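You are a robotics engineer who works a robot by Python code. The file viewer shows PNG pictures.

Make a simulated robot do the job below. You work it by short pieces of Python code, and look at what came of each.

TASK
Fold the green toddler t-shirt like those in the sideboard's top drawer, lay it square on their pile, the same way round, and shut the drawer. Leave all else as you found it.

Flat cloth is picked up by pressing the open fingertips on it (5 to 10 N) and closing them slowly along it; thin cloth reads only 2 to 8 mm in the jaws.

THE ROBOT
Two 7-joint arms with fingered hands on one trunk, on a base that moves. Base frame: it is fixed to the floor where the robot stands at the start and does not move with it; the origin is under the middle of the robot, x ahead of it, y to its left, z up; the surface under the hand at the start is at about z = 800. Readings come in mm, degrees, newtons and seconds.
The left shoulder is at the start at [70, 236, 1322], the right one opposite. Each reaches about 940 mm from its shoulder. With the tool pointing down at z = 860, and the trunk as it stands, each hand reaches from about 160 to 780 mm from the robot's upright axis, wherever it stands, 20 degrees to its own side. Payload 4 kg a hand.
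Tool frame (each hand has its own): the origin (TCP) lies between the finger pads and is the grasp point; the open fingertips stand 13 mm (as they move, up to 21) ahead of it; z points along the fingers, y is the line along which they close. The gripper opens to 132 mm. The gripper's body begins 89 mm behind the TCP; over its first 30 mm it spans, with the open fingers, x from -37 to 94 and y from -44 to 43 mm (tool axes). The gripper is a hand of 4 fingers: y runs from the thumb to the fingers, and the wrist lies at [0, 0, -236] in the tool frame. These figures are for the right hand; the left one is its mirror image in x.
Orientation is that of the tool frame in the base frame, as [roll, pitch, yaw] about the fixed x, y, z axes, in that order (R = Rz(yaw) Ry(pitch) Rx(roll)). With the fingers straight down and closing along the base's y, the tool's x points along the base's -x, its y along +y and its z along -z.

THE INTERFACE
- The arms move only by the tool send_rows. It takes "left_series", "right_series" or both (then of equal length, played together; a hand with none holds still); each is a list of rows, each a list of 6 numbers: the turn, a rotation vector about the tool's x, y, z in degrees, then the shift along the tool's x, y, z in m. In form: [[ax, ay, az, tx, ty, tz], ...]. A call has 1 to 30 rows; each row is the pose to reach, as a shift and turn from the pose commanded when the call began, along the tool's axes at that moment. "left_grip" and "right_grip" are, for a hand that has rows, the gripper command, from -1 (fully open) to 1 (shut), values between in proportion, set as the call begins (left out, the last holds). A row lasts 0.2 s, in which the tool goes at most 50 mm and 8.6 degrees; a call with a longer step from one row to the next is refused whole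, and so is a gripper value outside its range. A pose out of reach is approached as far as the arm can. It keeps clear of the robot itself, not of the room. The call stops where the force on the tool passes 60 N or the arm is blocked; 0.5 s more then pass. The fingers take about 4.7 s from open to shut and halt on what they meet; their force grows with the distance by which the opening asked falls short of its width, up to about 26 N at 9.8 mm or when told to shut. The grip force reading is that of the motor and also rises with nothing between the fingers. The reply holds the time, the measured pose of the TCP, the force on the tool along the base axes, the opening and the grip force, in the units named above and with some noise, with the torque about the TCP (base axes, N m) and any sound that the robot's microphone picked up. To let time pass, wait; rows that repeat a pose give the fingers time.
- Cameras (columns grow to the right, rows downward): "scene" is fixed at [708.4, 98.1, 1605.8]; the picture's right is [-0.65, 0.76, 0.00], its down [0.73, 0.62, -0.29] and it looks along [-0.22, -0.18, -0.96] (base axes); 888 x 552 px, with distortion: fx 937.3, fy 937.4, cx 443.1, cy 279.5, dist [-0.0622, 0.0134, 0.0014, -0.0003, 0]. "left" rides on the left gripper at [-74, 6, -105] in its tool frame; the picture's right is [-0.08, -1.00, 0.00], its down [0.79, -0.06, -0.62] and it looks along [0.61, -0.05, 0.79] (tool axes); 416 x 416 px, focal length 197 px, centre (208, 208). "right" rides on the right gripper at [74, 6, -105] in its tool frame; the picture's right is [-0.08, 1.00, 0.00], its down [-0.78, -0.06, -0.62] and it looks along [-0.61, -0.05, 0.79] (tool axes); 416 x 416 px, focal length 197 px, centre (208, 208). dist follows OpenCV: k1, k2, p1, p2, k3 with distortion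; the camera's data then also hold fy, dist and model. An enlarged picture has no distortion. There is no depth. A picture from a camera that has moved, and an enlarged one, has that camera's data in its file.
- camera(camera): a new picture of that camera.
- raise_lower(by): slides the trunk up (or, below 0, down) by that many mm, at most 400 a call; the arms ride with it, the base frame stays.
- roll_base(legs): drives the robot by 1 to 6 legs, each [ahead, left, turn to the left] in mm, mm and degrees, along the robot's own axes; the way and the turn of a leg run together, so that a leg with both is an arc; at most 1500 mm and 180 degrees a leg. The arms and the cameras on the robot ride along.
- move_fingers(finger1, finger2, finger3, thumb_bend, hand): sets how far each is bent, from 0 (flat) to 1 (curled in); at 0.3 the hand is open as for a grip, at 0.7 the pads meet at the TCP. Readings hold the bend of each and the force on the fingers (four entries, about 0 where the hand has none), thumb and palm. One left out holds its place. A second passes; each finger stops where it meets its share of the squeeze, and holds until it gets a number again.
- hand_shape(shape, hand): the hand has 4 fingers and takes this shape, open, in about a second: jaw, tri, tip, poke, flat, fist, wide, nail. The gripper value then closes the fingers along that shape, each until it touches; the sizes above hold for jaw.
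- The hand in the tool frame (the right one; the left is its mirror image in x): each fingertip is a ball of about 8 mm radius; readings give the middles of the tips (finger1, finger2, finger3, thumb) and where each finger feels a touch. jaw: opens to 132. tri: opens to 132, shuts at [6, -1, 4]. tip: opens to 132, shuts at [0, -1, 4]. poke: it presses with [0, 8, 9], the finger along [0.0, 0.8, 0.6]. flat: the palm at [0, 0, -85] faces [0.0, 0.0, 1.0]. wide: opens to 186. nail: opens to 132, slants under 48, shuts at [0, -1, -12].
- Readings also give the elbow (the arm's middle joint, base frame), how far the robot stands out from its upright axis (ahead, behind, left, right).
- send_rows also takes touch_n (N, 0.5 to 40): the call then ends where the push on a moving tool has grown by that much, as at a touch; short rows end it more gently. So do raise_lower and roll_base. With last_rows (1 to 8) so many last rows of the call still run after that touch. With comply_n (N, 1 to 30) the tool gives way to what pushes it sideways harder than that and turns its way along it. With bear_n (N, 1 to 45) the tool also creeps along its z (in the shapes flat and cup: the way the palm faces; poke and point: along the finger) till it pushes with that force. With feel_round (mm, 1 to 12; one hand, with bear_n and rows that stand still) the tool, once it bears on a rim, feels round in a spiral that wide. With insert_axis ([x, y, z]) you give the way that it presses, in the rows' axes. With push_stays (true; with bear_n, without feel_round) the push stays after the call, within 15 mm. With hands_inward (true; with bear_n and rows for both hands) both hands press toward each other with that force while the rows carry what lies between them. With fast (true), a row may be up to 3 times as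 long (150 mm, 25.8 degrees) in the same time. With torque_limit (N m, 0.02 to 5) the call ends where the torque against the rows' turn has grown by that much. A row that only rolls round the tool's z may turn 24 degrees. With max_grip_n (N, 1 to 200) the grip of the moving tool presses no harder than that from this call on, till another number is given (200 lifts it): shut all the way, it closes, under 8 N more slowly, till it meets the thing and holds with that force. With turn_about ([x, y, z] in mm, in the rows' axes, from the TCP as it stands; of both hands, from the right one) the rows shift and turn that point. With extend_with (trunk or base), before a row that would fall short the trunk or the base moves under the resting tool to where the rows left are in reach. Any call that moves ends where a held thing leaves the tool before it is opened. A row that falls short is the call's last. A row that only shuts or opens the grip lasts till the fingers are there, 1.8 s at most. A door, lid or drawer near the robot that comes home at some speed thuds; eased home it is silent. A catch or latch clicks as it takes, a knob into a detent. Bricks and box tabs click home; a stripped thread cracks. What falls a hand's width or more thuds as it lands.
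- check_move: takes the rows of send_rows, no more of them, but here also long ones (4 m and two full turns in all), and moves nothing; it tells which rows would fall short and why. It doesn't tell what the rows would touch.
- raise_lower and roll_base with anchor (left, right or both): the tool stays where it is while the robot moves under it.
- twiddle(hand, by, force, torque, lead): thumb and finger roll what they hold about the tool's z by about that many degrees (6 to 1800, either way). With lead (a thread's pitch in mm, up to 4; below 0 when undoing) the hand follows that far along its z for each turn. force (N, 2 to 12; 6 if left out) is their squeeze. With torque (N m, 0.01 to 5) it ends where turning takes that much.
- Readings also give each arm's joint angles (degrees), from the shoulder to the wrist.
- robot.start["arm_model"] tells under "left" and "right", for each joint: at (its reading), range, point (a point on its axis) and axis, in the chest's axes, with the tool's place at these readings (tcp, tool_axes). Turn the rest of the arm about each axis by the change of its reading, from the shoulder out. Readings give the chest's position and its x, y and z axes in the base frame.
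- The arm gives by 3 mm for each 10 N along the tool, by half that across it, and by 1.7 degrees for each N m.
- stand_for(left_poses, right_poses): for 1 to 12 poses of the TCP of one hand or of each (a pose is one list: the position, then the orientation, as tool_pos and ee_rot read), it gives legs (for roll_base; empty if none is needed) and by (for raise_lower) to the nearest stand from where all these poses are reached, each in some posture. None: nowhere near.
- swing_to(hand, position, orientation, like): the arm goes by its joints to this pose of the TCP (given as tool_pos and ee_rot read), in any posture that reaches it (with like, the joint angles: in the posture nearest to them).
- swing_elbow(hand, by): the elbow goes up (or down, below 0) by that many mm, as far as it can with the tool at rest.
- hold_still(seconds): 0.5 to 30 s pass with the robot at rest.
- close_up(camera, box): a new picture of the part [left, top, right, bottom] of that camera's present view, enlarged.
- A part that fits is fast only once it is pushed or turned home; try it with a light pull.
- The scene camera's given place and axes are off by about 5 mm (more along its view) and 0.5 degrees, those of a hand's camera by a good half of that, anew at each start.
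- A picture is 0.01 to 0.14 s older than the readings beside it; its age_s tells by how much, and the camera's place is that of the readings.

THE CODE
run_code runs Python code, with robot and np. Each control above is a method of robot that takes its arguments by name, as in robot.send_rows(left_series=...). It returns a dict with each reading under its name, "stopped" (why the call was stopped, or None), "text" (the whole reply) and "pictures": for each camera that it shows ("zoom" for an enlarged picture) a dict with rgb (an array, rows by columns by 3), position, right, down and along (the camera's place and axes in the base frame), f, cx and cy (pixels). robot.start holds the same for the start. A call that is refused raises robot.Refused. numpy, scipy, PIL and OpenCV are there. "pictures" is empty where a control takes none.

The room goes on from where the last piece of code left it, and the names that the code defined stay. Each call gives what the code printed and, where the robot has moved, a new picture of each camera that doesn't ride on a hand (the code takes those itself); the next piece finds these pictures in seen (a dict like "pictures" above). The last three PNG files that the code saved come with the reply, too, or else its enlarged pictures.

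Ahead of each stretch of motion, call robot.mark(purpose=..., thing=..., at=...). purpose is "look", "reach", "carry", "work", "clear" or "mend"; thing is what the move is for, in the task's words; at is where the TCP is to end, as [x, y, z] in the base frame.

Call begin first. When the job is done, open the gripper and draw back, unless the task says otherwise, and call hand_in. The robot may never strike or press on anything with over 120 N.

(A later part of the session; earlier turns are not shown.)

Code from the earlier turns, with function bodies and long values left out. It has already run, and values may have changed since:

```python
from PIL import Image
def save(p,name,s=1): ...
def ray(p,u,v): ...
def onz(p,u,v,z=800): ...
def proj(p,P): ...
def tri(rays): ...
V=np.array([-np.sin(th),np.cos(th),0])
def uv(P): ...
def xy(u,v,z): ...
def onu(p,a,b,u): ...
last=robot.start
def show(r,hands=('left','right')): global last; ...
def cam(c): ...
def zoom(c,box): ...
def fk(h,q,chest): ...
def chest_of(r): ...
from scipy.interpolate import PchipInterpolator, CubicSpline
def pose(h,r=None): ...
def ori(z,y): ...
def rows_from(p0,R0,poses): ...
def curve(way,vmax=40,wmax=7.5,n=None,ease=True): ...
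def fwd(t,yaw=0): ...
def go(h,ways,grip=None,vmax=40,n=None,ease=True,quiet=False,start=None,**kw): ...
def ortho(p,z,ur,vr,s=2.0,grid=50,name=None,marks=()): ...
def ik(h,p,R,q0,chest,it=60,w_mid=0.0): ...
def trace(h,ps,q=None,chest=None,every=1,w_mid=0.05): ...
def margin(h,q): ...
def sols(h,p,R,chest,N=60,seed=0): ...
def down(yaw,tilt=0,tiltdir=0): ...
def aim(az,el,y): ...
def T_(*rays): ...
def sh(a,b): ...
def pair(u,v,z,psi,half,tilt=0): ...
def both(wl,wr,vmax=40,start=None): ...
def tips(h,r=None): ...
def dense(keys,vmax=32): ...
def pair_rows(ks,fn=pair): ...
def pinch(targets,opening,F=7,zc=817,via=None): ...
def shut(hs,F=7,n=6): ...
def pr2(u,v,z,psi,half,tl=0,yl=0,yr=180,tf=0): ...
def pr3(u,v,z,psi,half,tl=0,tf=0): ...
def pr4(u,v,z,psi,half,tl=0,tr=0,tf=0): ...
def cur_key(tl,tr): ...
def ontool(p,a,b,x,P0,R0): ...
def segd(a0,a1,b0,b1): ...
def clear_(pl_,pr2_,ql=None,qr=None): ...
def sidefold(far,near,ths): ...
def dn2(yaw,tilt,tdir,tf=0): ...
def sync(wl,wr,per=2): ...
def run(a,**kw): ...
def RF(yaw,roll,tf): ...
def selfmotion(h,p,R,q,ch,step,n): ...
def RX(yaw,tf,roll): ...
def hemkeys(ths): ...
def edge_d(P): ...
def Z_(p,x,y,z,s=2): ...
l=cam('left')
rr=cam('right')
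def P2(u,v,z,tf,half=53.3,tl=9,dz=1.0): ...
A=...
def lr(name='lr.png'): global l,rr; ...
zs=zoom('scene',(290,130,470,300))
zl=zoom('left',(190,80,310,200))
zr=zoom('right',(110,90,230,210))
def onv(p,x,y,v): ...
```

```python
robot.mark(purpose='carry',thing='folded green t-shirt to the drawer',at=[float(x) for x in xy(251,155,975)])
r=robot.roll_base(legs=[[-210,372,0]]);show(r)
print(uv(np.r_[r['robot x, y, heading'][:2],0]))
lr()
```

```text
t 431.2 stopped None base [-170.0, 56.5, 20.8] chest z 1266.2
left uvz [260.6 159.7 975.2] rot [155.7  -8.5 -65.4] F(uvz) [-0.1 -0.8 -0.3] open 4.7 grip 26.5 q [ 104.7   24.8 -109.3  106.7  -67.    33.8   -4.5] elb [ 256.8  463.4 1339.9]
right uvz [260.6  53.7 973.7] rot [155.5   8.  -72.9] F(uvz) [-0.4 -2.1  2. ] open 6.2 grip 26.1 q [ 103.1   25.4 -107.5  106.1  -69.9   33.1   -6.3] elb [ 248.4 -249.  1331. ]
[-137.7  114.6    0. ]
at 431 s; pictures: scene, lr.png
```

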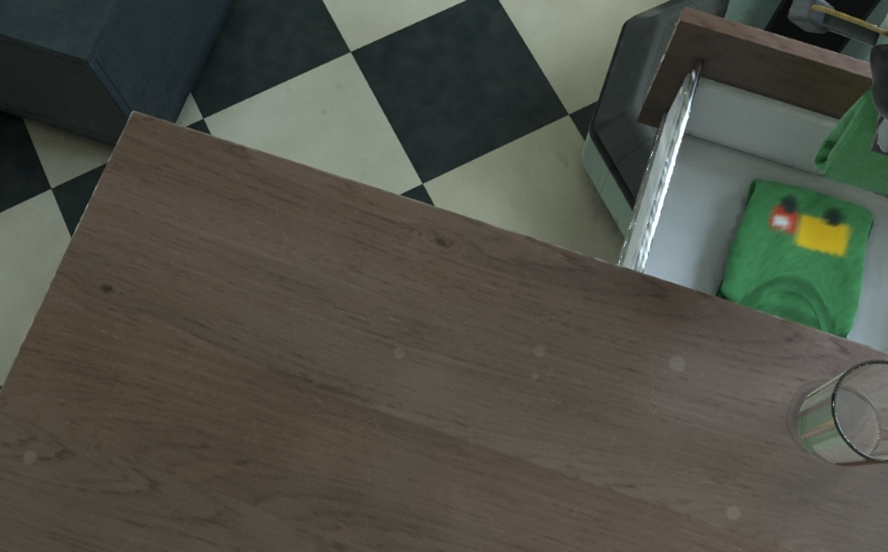

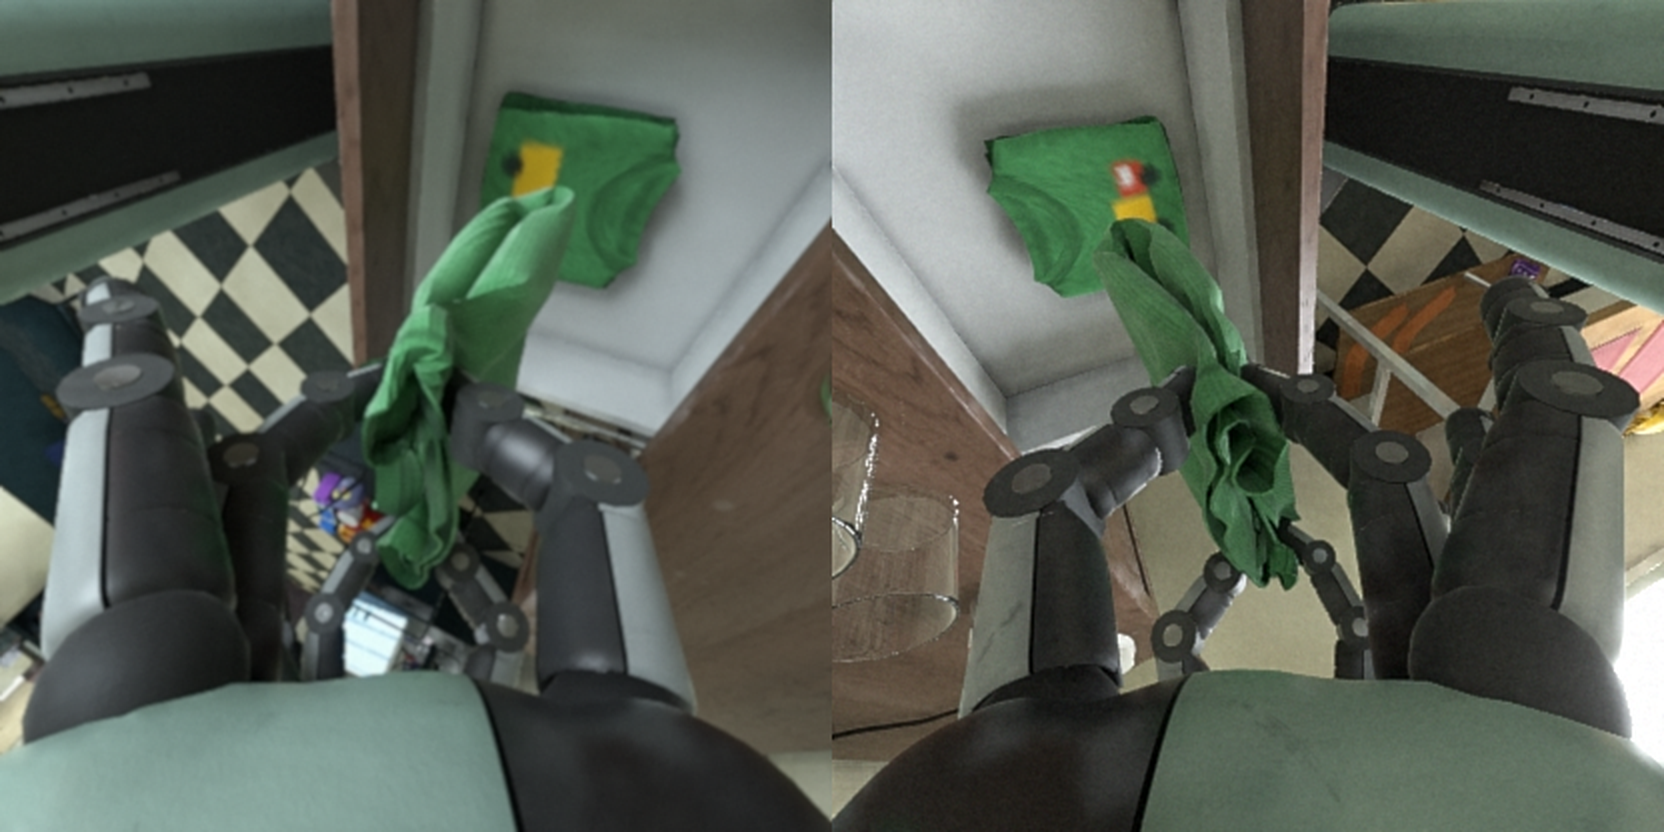

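```python
zl=zoom('left',(225,30,355,160));zr=zoom('right',(60,40,190,170))
A_=ortho(zl,612,(140,390),(0,220),s=3,grid=25);B_=ortho(zr,612,(140,390),(0,220),s=3,grid=25)
Image.fromarray(np.hstack([np.asarray(A_),np.asarray(B_)])).save('o.png')
A_=ortho(l,775,(60,450),(-130,360),s=1.5,grid=50);B_=ortho(rr,775,(60,450),(-130,360),s=1.5,grid=50)
Image.fromarray(np.hstack([np.asarray(A_),np.asarray(B_)])).save('o2.png')
```

```text
at 431 s; pictures: o.png, o2.png
```

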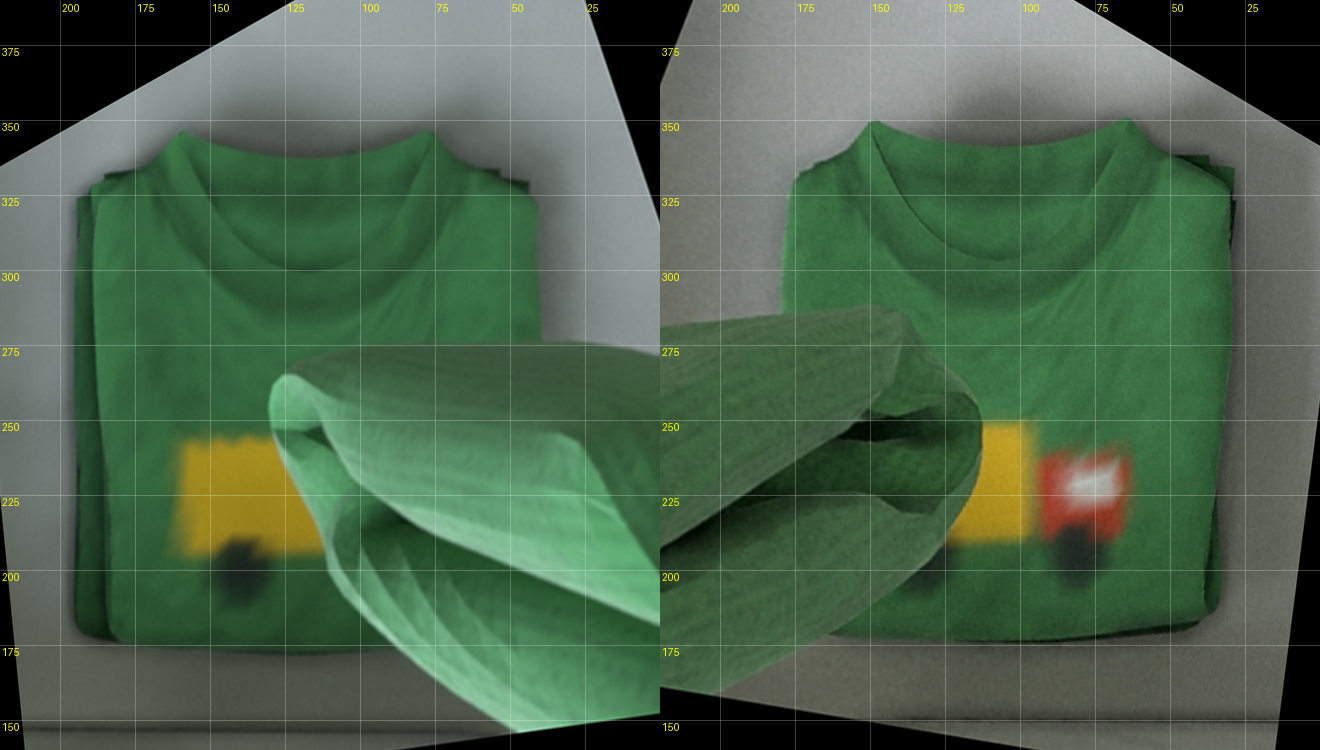

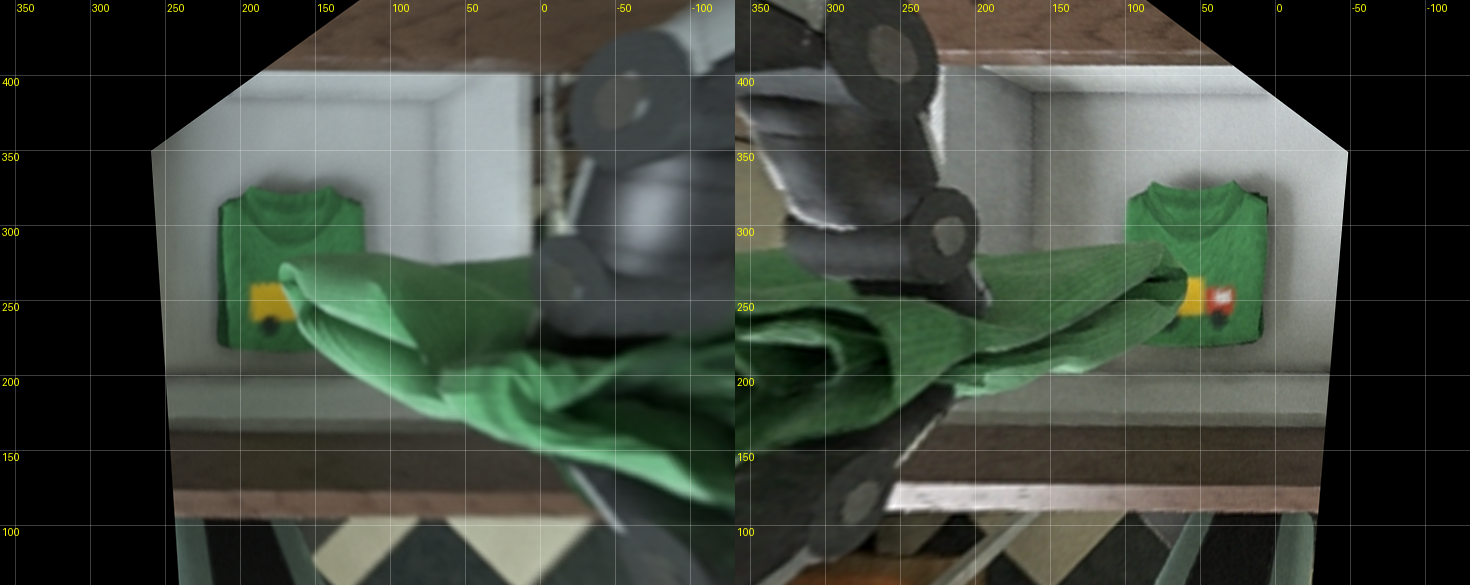

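```python
loc={h:np.array(last[h+'_fingertips']) for h in ('left','right')};print(loc)
def boxd(q,u0,u1,z0,z1): return float(np.hypot(max(u0-q[0],0,q[0]-u1),max(z0-q[2],0,q[2]-z1)))
def clr(k,lc=None):
    out=[]
    for h,(p,R) in zip(('left','right'),P2(*k)):
        L=(lc or loc)[h];W=p+L@R.T
        sp=min(boxd(uv(w),104,128,500,777) for w in W[[0,2]])-8
        body=min(boxd(uv(p+R@np.array([0,-y,-z])),404,900,773,801) for y,z in [(66,40),(66,55),(55,70),(45,90)]+[(46,z) for z in range(100,200,10)]+[(56,z) for z in range(200,290,15)])
        out+=[round(sp),round(body),round(min(uv(w)[2] for w in W[[0,2]])-8)]
    return out
def keyrows(keys,vmax=32,wend=True,n=None):
    K=np.array(keys,float);d=np.maximum(np.linalg.norm(np.diff(K[:,:3],axis=0),axis=1)/vmax,np.abs(np.diff(K[:,3]))/5)
    s=np.r_[0,np.cumsum(d)];N=n or int(np.ceil(s[-1]))+2
    w=np.ones(N);w[0]=w[-1]=.35;w[1]=w[-2]=.75
    return PchipInterpolator(s,K)(np.cumsum(w)/w.sum()*s[-1])
def rowsP(ks):
    pp=[P2(*k) for k in ks]
    return dict(left_series=rows_from(*pose('left'),[p[0] for p in pp]),right_series=rows_from(*pose('right'),[p[1] for p in pp]))
ks=keyrows([(260.6,106.7,974.4,-24.3),(232,106,905,-29),(203,104.5,835,-34),(190,104,772,-36)],vmax=28)
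for k in ks: print(np.round(k),clr(k))
A=rowsP(ks);c=robot.check_move(**A)['text'];print(c[:40])
if c.startswith('every') and min(min(clr(k)[:2]+clr(k)[3:5]) for k in ks)>12:
    robot.mark(purpose='carry',thing='folded green t-shirt onto the pile',at=[float(x) for x in xy(304,163,646)])
    r=run(A);lr()
    zs=zoom('scene',(660,90,888,350));save(zs,'zs.png',1)
```

```text
{'left': array([[-22.9,  84.2,   1.5],
       [  0.1,   8.6,   4.6],
       [ 21.9,  77.7,   3.7],
       [  0.7,  -9.6,   2.9]]), 'right': array([[ 23.1,  78.6,   4.4],
       [ -0.1,   0.7,   4.4],
       [-22.9,  78. ,   4. ],
       [  0.3, -19.3,   2.2]])}
[257. 107. 966. -25.] [218, 188, 990, 213, 186, 983]
[250. 107. 948. -26.] [201, 173, 973, 195, 171, 966]
[240. 106. 923. -28.] [177, 155, 951, 171, 153, 944]
[230. 106. 899. -29.] [154, 141, 929, 148, 139, 922]
[219. 105. 875. -31.] [132, 132, 908, 125, 131, 900]
[208. 105. 851. -33.] [109, 126, 886, 102, 125, 878]
[201. 104. 826. -34.] [86, 123, 863, 78, 122, 855]
[195. 104. 801. -35.] [61, 124, 838, 54, 124, 831]
[191. 104. 781. -36.] [42, 115, 819, 35, 114, 812]
[190. 104. 772. -36.] [33, 111, 810, 26, 110, 803]
every row is in reach
left fingertips at
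t 433.6 stopped None base [-170.0, 56.5, 20.8] chest z 1266.3
left uvz [189.8 156.3 772.8] rot [143.8  -7.3 -63.4] F(uvz) [ 0.2 -0.7  0.1] open 4.6 grip 26.3 q [  81.    17.3 -120.6   92.   -57.    26.9  -12.4] elb [ 269.4  421.9 1197.1]
right uvz [189.8  50.4 770.7] rot [143.7   7.6 -73.7] F(uvz) [-0.4 -2.1  2.8] open 6.2 grip 26.3 q [  79.9   18.7 -119.3   91.4  -59.7   26.3  -16.2] elb [ 258.5 -211.9 1192. ]
at 434 s; pictures: scene, lr.png, zs.png
```

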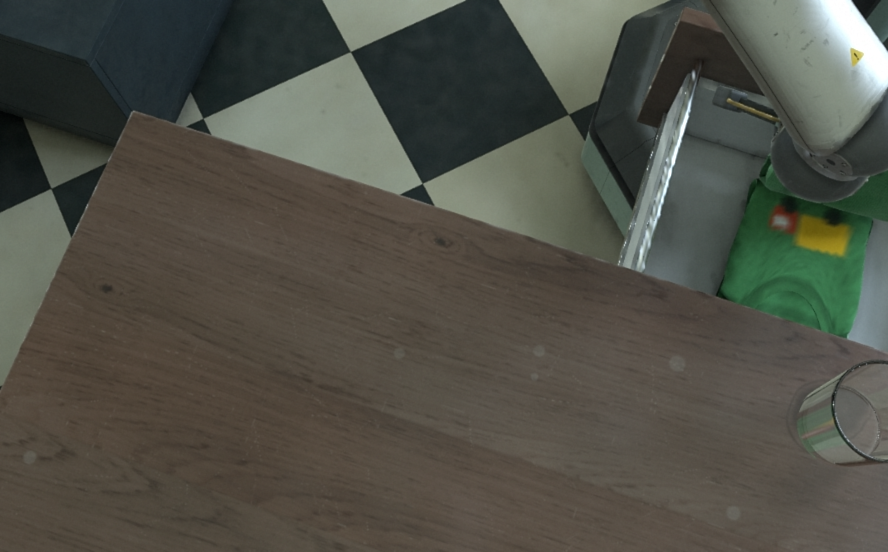

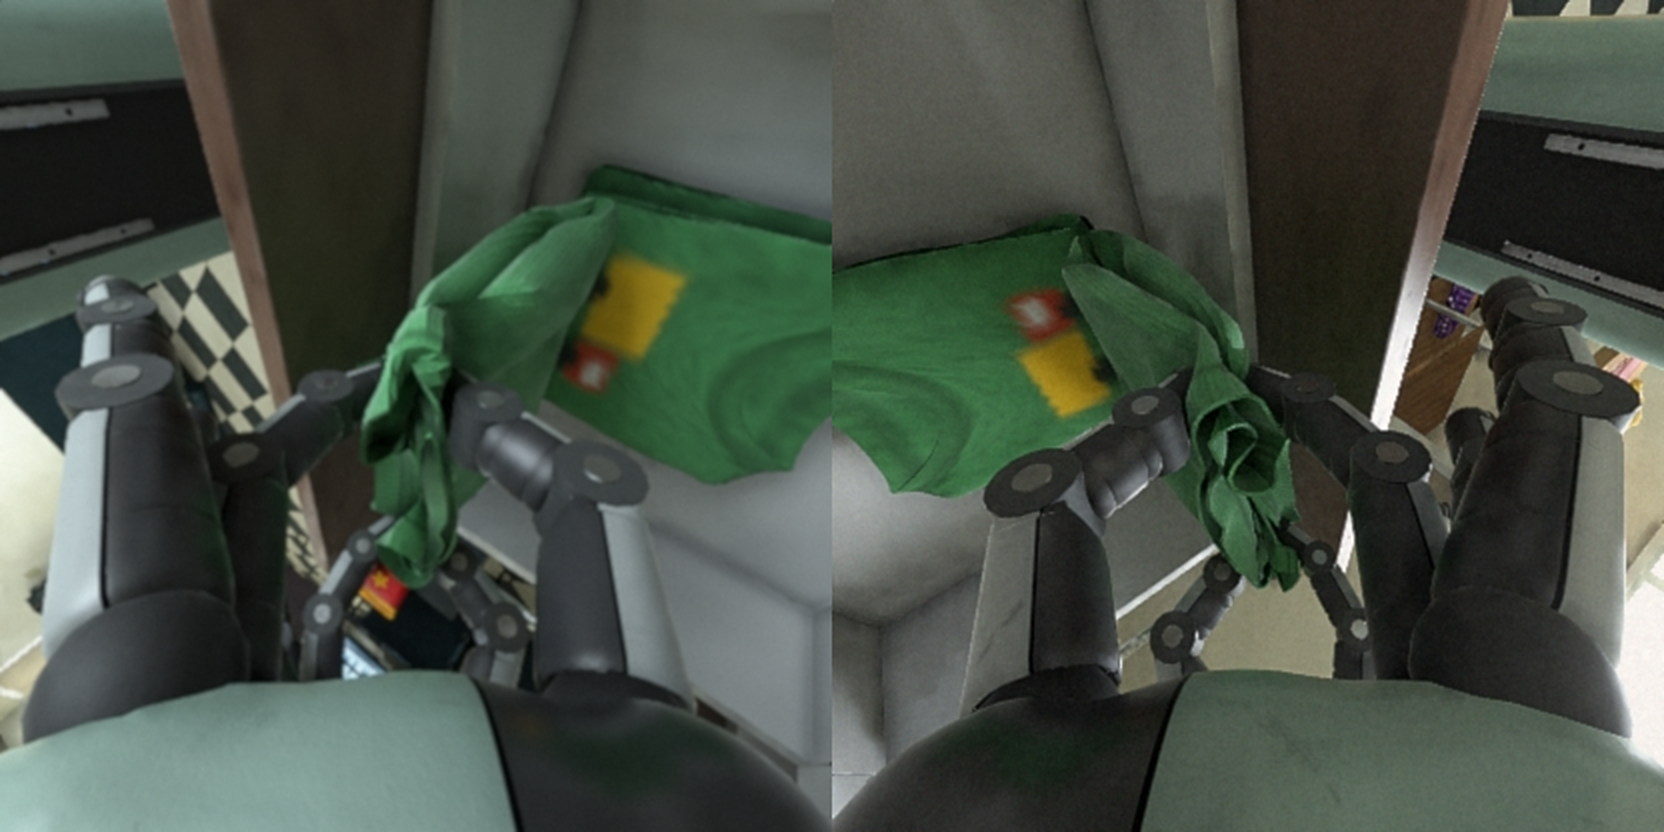

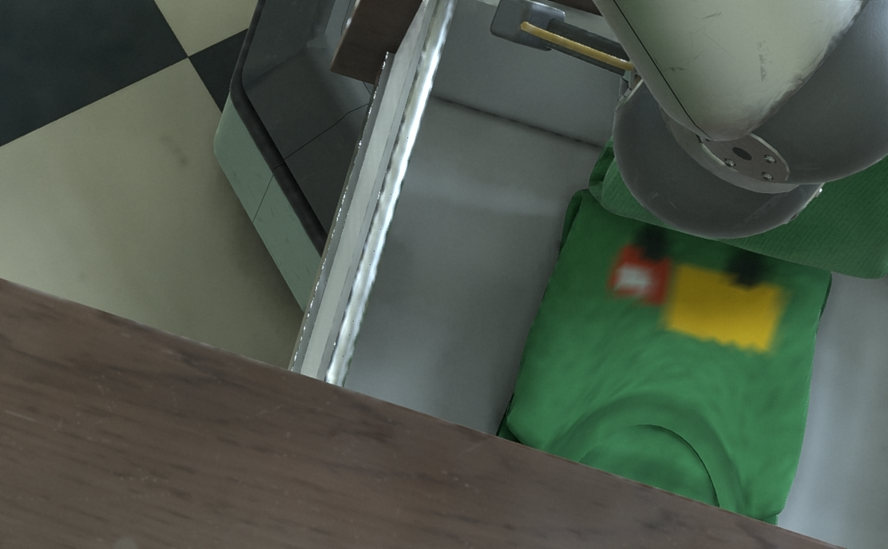

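```python
zl=zoom('left',(230,60,350,180));zr=zoom('right',(80,80,200,200))
Image.fromarray(np.clip(np.hstack([np.asarray(zl['rgb']),np.asarray(zr['rgb'])]).astype(float)*1.4,0,255).astype(np.uint8)).resize((1664,832),Image.LANCZOS).save('lr.png')
zs2=zoom('scene',(730,140,888,238));save(zs2,'zs.png',1)
```

```text
at 434 s; pictures: lr.png, zs.png
```

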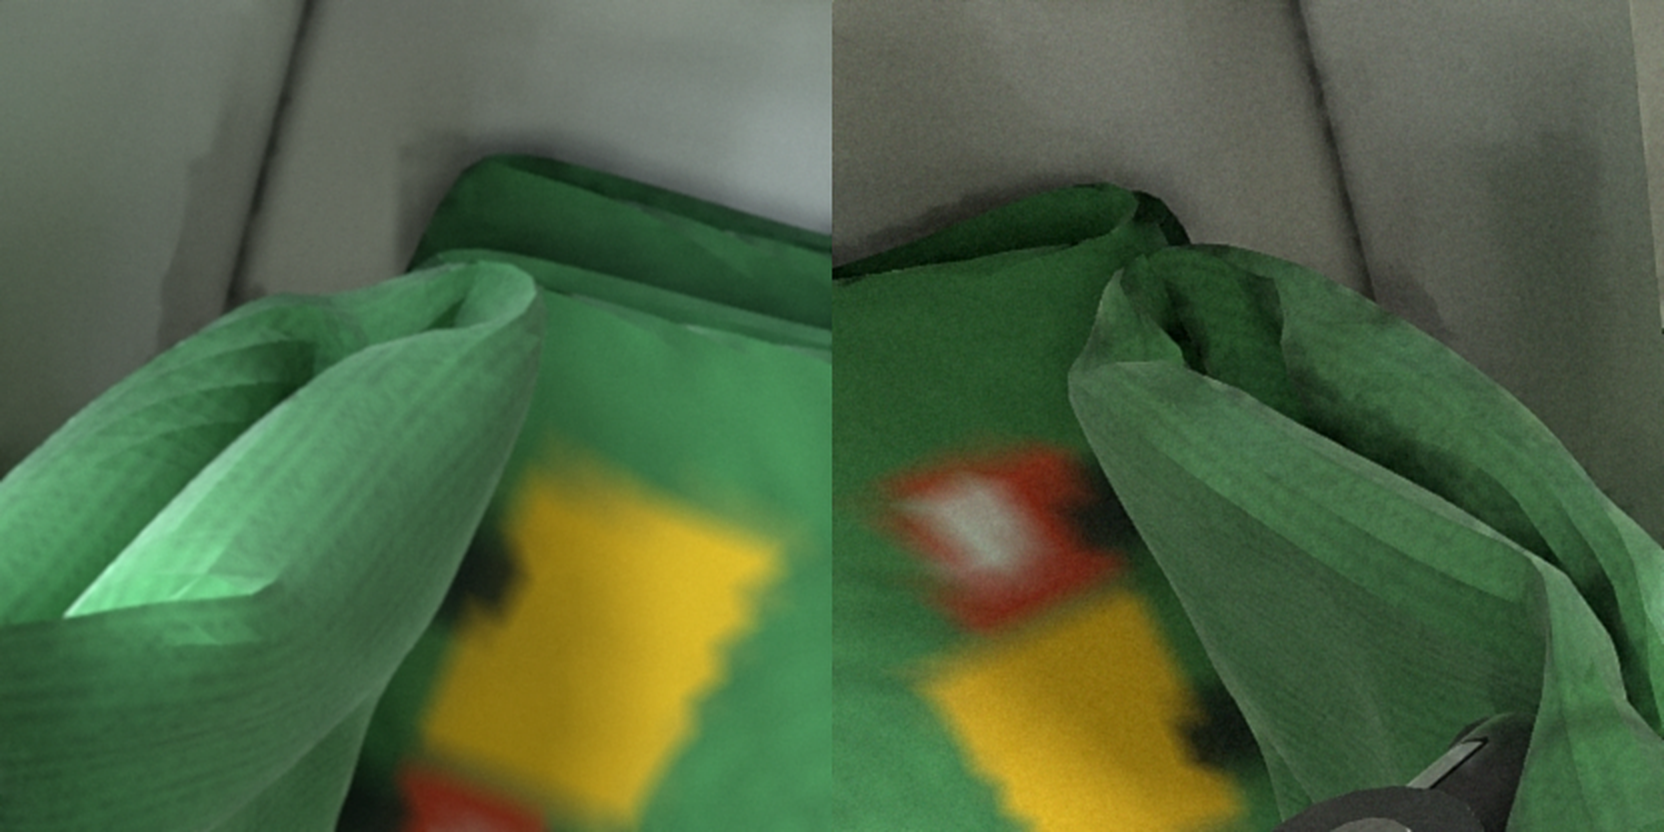

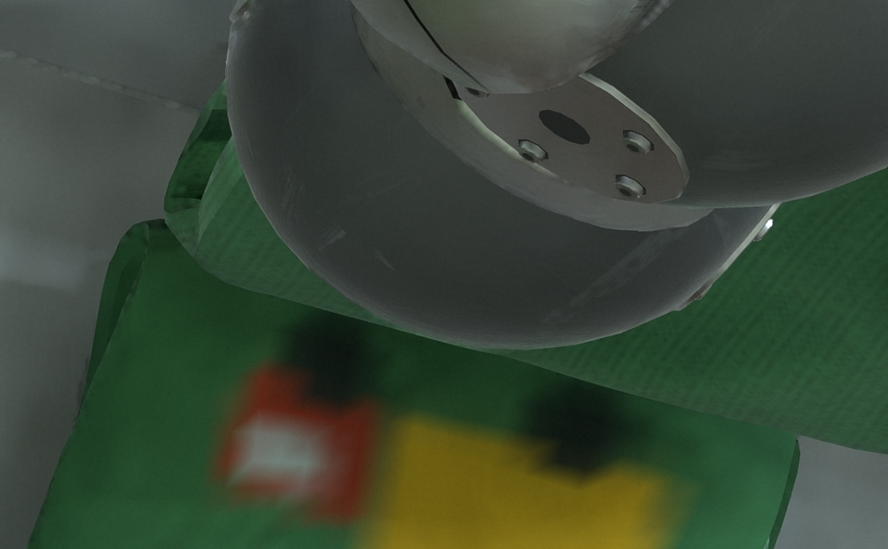

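```python
R_=lambda x,y: ray(zr,(x-832)/2,y/2)
print('hanging right corner (+u side)',T_(ray(zs2,198,248),R_(1075,372)))
print('hanging right apex',T_(ray(zs2,166,205),R_(1140,256)))
print('pile right front corner',T_(ray(zs2,138,224),R_(1120,188)), T_(ray(zs2,147,228),R_(1137,205)))
print('red/yellow corner',T_(ray(zs2,368,520),R_(975,645)))
for v in (180,186,192): print('left apex',onv(zl,510/2,268/2,v),'pile left corner',onv(zl,470/2,252/2,v),'lower',onv(zl,490/2,160/2,v))
print('left edge of hanging, scene',T_(ray(zs,880,277),ray(zl,535/2,285/2)))
# height of the pile's top from the print, seen by both hand cameras
print(T_(ray(zl,782/2,545/2),R_(1030,850)) , T_(ray(zl,640/2,822/2),R_(925,685)),T_(ray(zl,782/2,545/2),ray(zs,772,351)),T_(R_(925,685),ray(zs,668,331)))
```

```text
hanging right corner (+u side) (array([210.9,  40.2, 659.1]), array([1.3, 1.3]))
hanging right apex (array([193.4,  36.4, 639.2]), array([1.2, 1.2]))
pile right front corner (array([186.9,  36.2, 614.1]), array([2., 2.])) (array([184.5,  39.9, 609.7]), array([1.3, 1.3]))
red/yellow corner (array([237.3,  95.9, 616.1]), array([2.2, 2.2]))
left apex [188.9 180.  601.7] pile left corner [181.7 180.  599.4] lower [166.3 180.  542.6]
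left apex [193.4 186.  624.1] pile left corner [186.8 186.  622. ] lower [172.8 186.  570.3]
left apex [197.8 192.  646.5] pile left corner [191.9 192.  644.6] lower [179.3 192.  598. ]
left edge of hanging, scene (array([201.4, 191.3, 649.1]), array([0.7, 0.7]))
(array([246.2, 152.2, 596.3]), array([2.9, 2.9])) (array([248. , 103.7, 604.6]), array([0.8, 0.8])) (array([242.7, 158.1, 612.7]), array([0.4, 0.4])) (array([248.1, 102.6, 608.6]), array([1.2, 1.2]))
at 434 s; pictures: none, as the robot has not moved
```

```python
def arck(phi,Rr,tf,v):
    a=np.radians(phi);return (175+8*a+Rr*np.sin(a),v,619+Rr*np.cos(a),tf)
keys=[(189.8,103.4,771.7,-36.2),(179,102,762,-42),(175,101.5,750,-46),arck(4,120,-47,101.5),arck(18,118,-44,102.5),arck(36,117,-36,104.5),arck(55,117,-26,107)]
ks=keyrows(keys,vmax=14)
for k in ks: print(np.round(k),clr(k))
print('rest')
for k in [arck(65,118,-20,108),arck(76,119,-14,109),(320,109,648,-7),(340,109,648,1),(354,109,650,6)]: print(np.round(k),clr(k))
A=rowsP(ks);c=robot.check_move(**A)['text'];print(c[:40])
pp=[P2(*k) for k in ks];_=clear_([p[0] for p in pp],[p[1] for p in pp])
```

```text
[186. 103. 769. -38.] [33, 105, 810, 26, 103, 803]
[179. 102. 763. -42.] [30, 90, 807, 23, 88, 800]
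[175. 102. 750. -46.] [22, 67, 799, 15, 66, 792]
[183. 102. 739. -47.] [12, 50, 789, 5, 49, 782]
[196. 102. 735. -46.] [9, 41, 784, 3, 40, 777]
[210. 102. 732. -45.] [14, 37, 780, 13, 35, 773]
[223. 103. 728. -42.] [22, 36, 773, 24, 34, 766]
[235. 104. 722. -40.] [31, 34, 764, 34, 33, 757]
[247. 104. 715. -36.] [40, 30, 754, 43, 29, 746]
[258. 105. 707. -33.] [49, 25, 742, 52, 24, 734]
[268. 106. 698. -30.] [57, 21, 728, 60, 20, 721]
[275. 107. 690. -27.] [62, 18, 717, 66, 17, 710]
[279. 107. 686. -26.] [65, 17, 711, 68, 16, 704]
rest
[291. 108. 669. -20.] [74, 16, 686, 78, 15, 679]
[301. 109. 648. -14.] [82, 18, 656, 87, 17, 650]
[320 109 648  -7] [100, 19, 646, 105, 19, 641]
[340 109 648   1] [120, 20, 634, 126, 20, 630]
[354 109 650   6] [135, 17, 629, 140, 17, 625]
every row is in reach
left fingertips at
[(107, 0, 0), (107, 0, 0), (107, 0, 0), (107, 0, 0), (107, 0, 0), (107, 0, 0), (107, 0, 0), (107, 0, 0), (107, 0, 0), (107, 0, 0), (107, 0, 0), (107, 0, 0), (107, 0, 0)]
[  67.   11. -110.   63.  -66.   17.  -35.] [  67.   11. -110.   62.  -67.   17.  -37.]
at 434 s; pictures: scene
```

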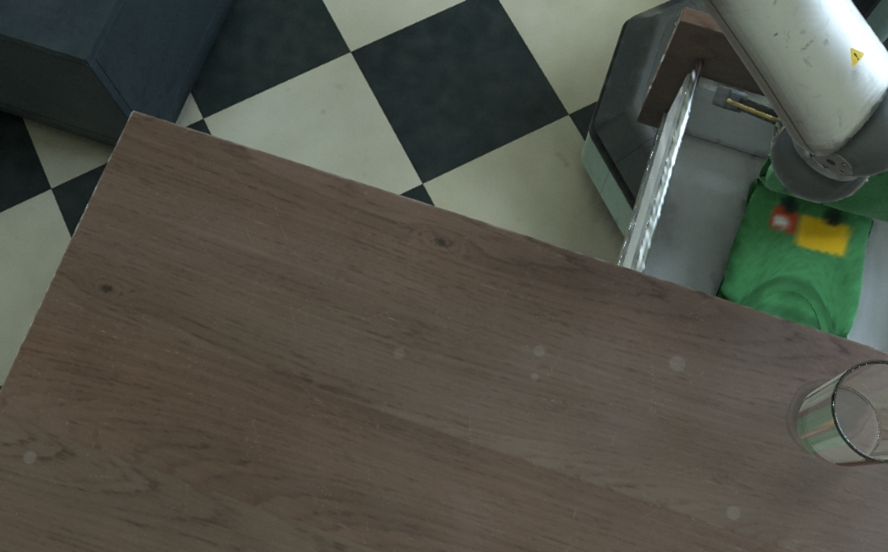

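```python
def gl(k):
    out=[]
    for p,R in P2(*k):
        w=uv(p-236*R[:,2]);out.append(round(min(np.hypot(max(np.hypot(w[0]-gu,w[1]-gv)-42,0),max(w[2]-915,0))-52 for gu,gv in ((480,115),(475,220)))))
    return out
keys=[(189.8,103.4,771.7,-36.2),(179,102,763,-44),(175,101.5,751,-50),(177,101.5,742,-51),(191,102,738,-47),(206,102.5,734.5,-42),(224,103,728,-36.5),arck(36,117,-29,104.5),arck(55,117,-21,107)]
ks=keyrows(keys,vmax=14)
for k in ks: print(np.round(k),clr(k),gl(k))
A=rowsP(ks);c=robot.check_move(**A)['text'];print(c[:40])
if c.startswith('every') and min(min(clr(k)[:2]+clr(k)[3:5]) for k in ks)>=4 and min(min(gl(k)) for k in ks)>=15:
    r=run(A);lr()
    zs=zoom('scene',(660,90,888,350));save(zs,'zs.png',1)
```

```text
[187. 103. 770. -38.] [34, 105, 811, 26, 104, 803] [61, 93]
[182. 102. 766. -42.] [34, 92, 811, 27, 90, 804] [51, 85]
[177. 102. 759. -47.] [31, 70, 808, 25, 68, 802] [38, 75]
[175. 102. 747. -51.] [23, 49, 800, 17, 47, 794] [29, 68]
[184. 102. 739. -49.] [15, 42, 791, 8, 41, 785] [24, 64]
[198. 102. 736. -45.] [9, 46, 784, 4, 45, 777] [22, 63]
[211. 103. 733. -40.] [9, 52, 776, 10, 50, 769] [22, 62]
[224. 103. 728. -37.] [17, 56, 767, 20, 54, 760] [22, 62]
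[236. 104. 722. -33.] [26, 53, 756, 30, 52, 749] [22, 61]
[247. 104. 715. -29.] [36, 49, 744, 39, 48, 737] [22, 61]
[258. 105. 706. -26.] [44, 43, 732, 48, 42, 725] [22, 61]
[268. 106. 697. -24.] [53, 37, 719, 57, 36, 712] [22, 60]
[275. 107. 690. -22.] [59, 33, 709, 63, 32, 703] [21, 60]
[279. 107. 686. -21.] [62, 30, 705, 66, 30, 698] [21, 59]
every row is in reach
left fingertips at
t 437.8 stopped None base [-170.0, 56.5, 20.8] chest z 1266.3
left uvz [278.5 160.3 686.9] rot [158.6  -8.5 -65.3] F(uvz) [-0.  -0.9 -0.1] open 4.3 grip 25.7 q [  76.2   12.2 -125.2   76.1  -49.5   18.1  -21.1] elb [ 266.7  392.8 1166.9]
right uvz [279.3  53.  685.2] rot [158.7   8.3 -72.1] F(uvz) [-0.4 -1.6  1.9] open 6.0 grip 25.9 q [  75.2   12.4 -123.5   74.9  -51.8   17.4  -23.8] elb [ 257.5 -176.  1161. ]
at 438 s; pictures: scene, lr.png, zs.png
```

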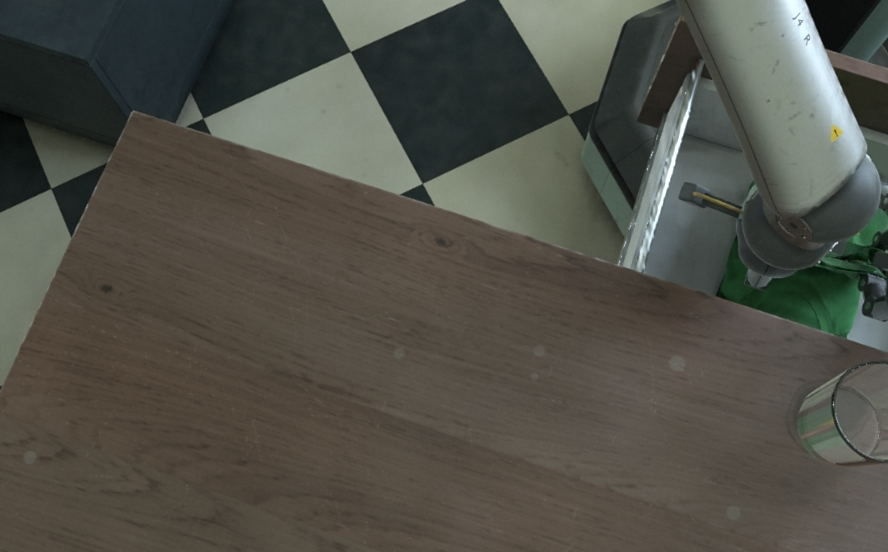

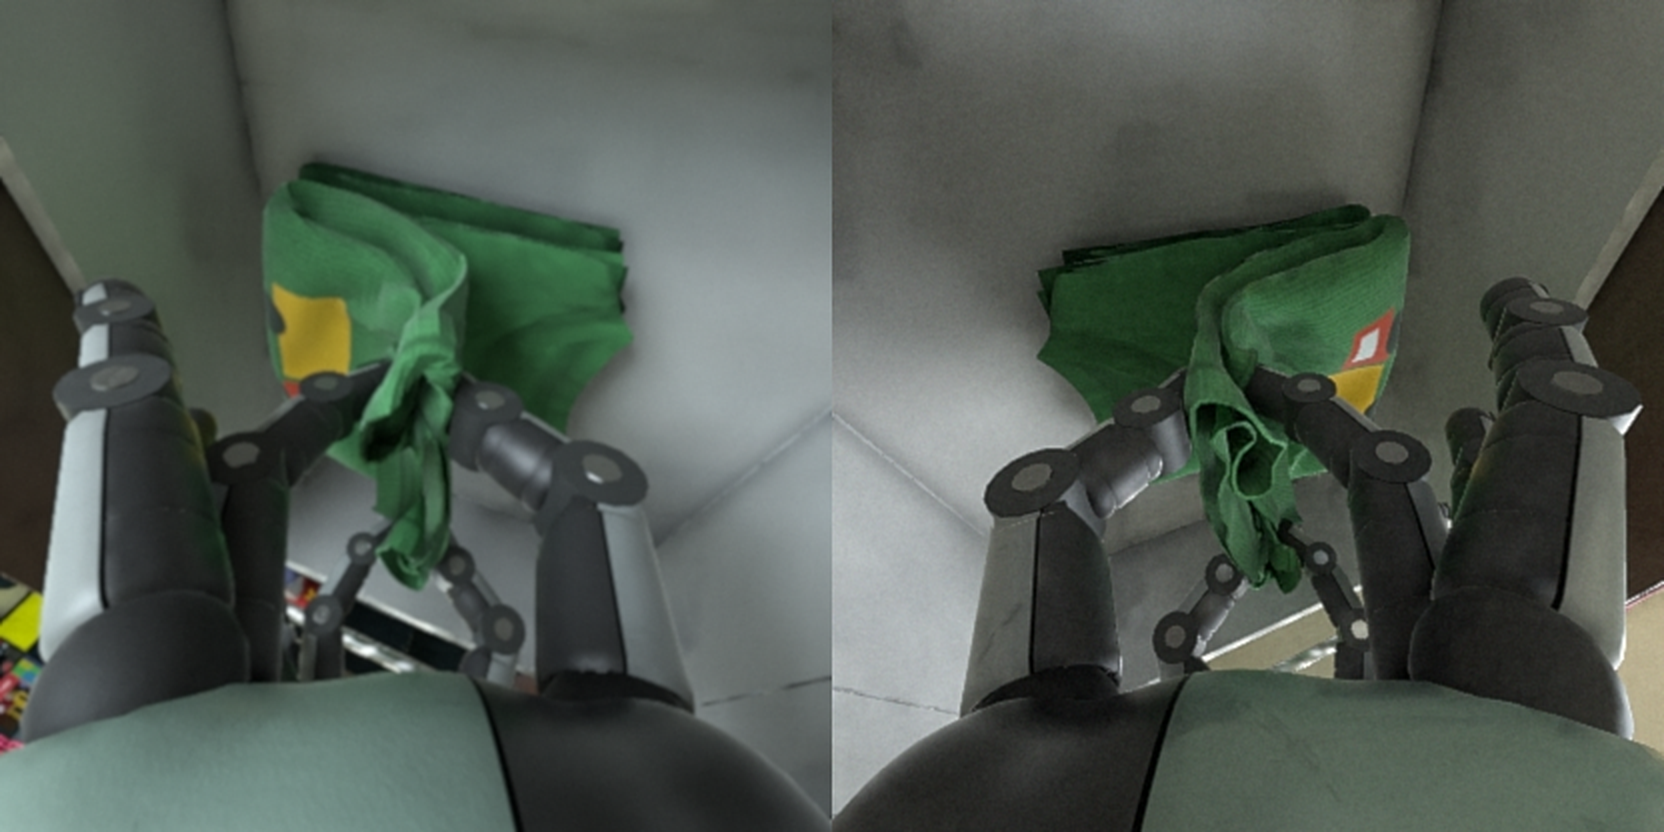

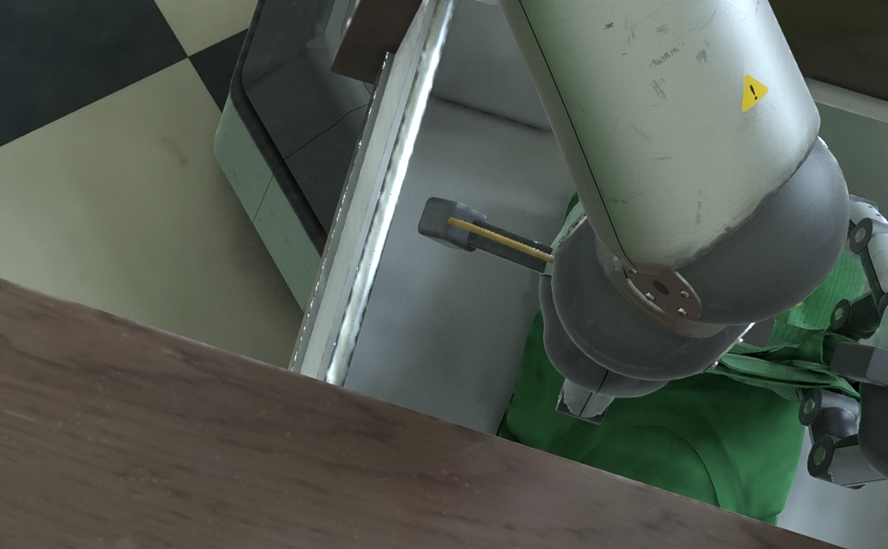

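```python
zl=zoom('left',(115,50,335,270));zr=zoom('right',(85,60,305,280))
def br(I,k=1.5): return np.clip(np.asarray(I).astype(float)*k,0,255).astype(np.uint8)
Image.fromarray(br(np.hstack([np.asarray(zl['rgb']),np.asarray(zr['rgb'])]))).resize((1664,832),Image.LANCZOS).save('lr.png')
A_=ortho(zl,622,(140,390),(0,220),s=3,grid=25);B_=ortho(zr,622,(140,390),(0,220),s=3,grid=25)
Image.fromarray(br(np.hstack([np.asarray(A_),np.asarray(B_)]))).save('o.png')
```

```text
at 438 s; pictures: lr.png, o.png
```

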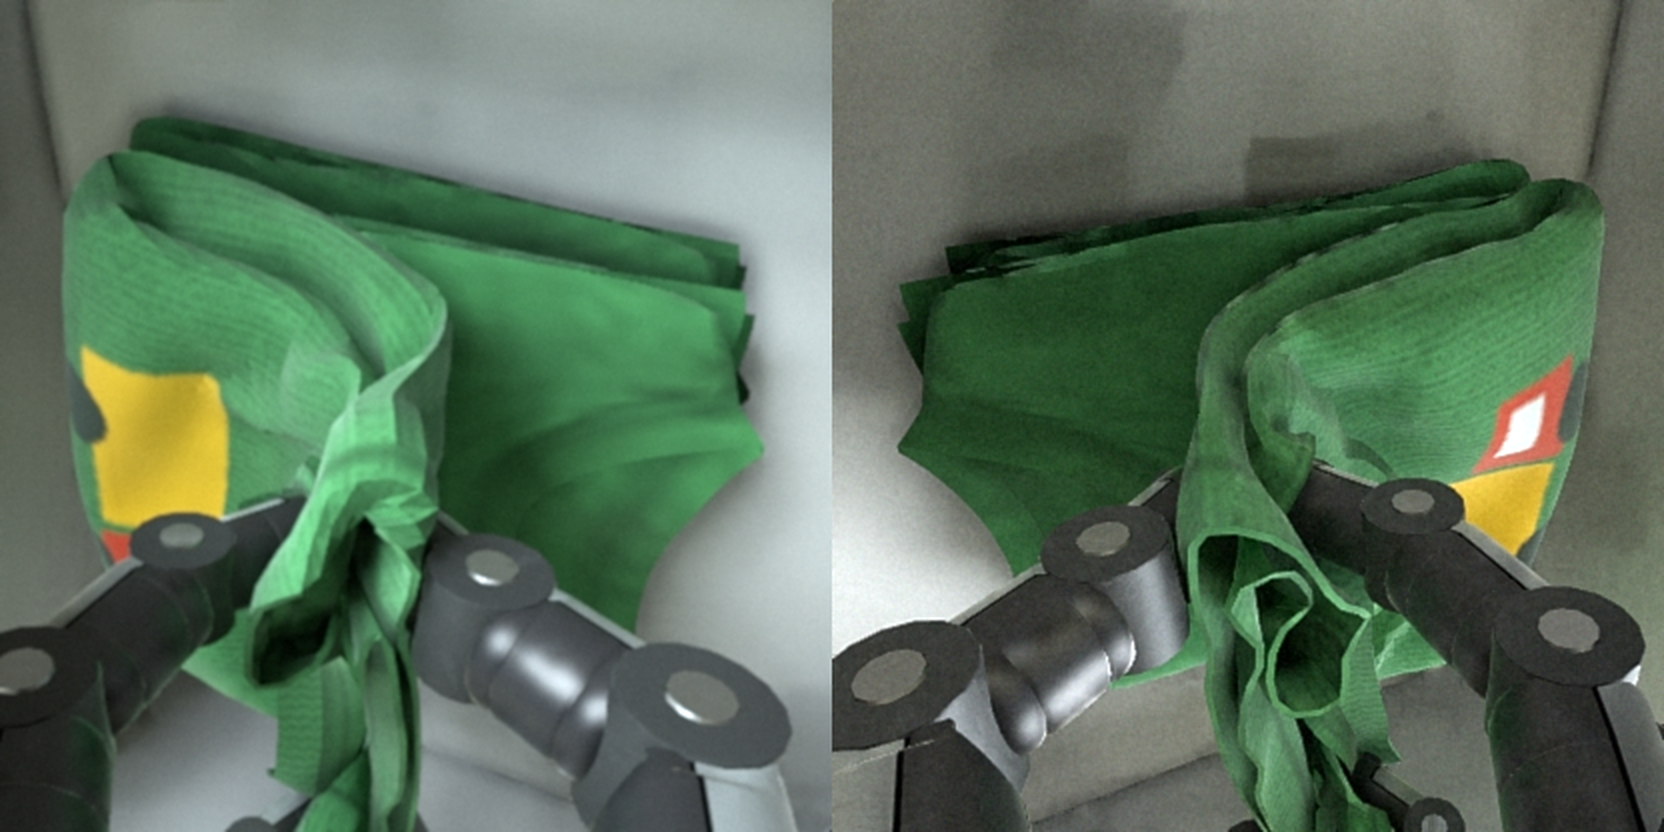

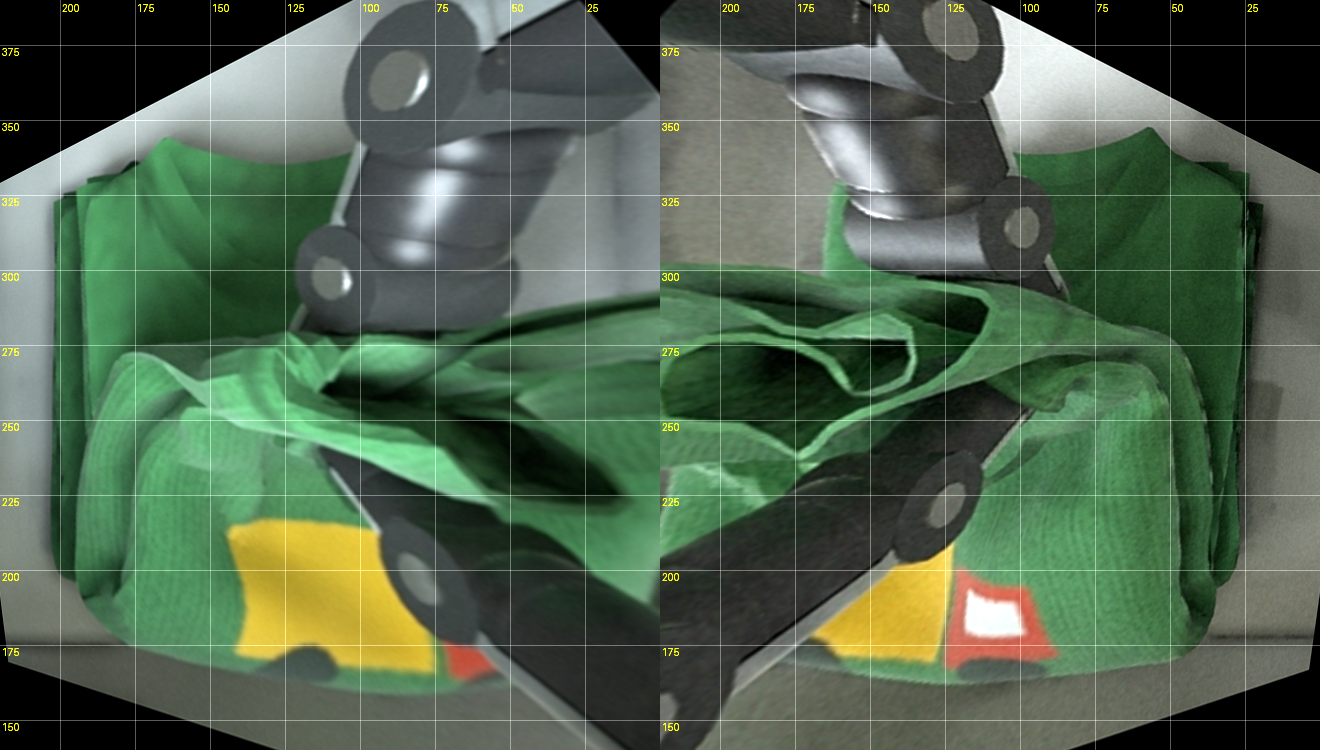

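```python
keys=[(279,106.7,686,-21),(291,108.3,672,-18),(301,109.5,658,-15.5),(305,110,650,-14.5)]
ks=keyrows(keys,vmax=12)
for k in ks: print(np.round(k),clr(k),gl(k))
A=rowsP(ks);c=robot.check_move(**A)['text'];print(c[:40])
if c.startswith('every') and min(min(clr(k)[:2]+clr(k)[3:5]) for k in ks)>=10 and min(min(gl(k)) for k in ks)>=15:
    r=run(A)
    l=cam('left');rr=cam('right')
    Image.fromarray(br(np.hstack([np.asarray(l['rgb']),np.asarray(rr['rgb'])]),1.3)).resize((1664,832),Image.LANCZOS).save('lr.png')
    A_=ortho(l,622,(140,390),(0,220),s=3,grid=25);B_=ortho(rr,622,(140,390),(0,220),s=3,grid=25)
    Image.fromarray(br(np.hstack([np.asarray(A_),np.asarray(B_)]))).save('o.png')
    zs=zoom('scene',(690,160,888,350));save(zs,'zs.png',1)
```

```text
[282. 107. 683. -20.] [65, 28, 701, 69, 28, 694] [21, 59]
[287. 108. 677. -19.] [70, 25, 693, 74, 24, 686] [20, 58]
[293. 109. 669. -17.] [76, 20, 682, 80, 20, 676] [20, 58]
[300. 109. 660. -16.] [81, 17, 671, 86, 16, 665] [20, 57]
[303. 110. 653. -15.] [85, 14, 663, 89, 13, 657] [19, 57]
[305. 110. 650. -14.] [86, 12, 659, 91, 12, 653] [19, 57]
every row is in reach
left fingertips at
t 440.0 stopped None base [-170.0, 56.5, 20.8] chest z 1266.6
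left uvz [305.3 163.8 650.7] rot [165.3  -8.4 -66.4] F(uvz) [-0.4 -1.   0.3] open 4.3 grip 26.1 q [  72.3   11.2 -124.8   70.8  -47.    11.7  -24.9] elb [ 259.9  386.7 1144.1]
right uvz [304.2  56.3 648.5] rot [165.2   8.7 -71. ] F(uvz) [-0.4 -1.7  1.6] open 6.0 grip 26.5 q [  72.    10.4 -125.    69.7  -47.    12.2  -26.1] elb [ 252.5 -164.6 1142.9]
at 443 s; pictures: scene, lr.png, o.png, zs.png
```

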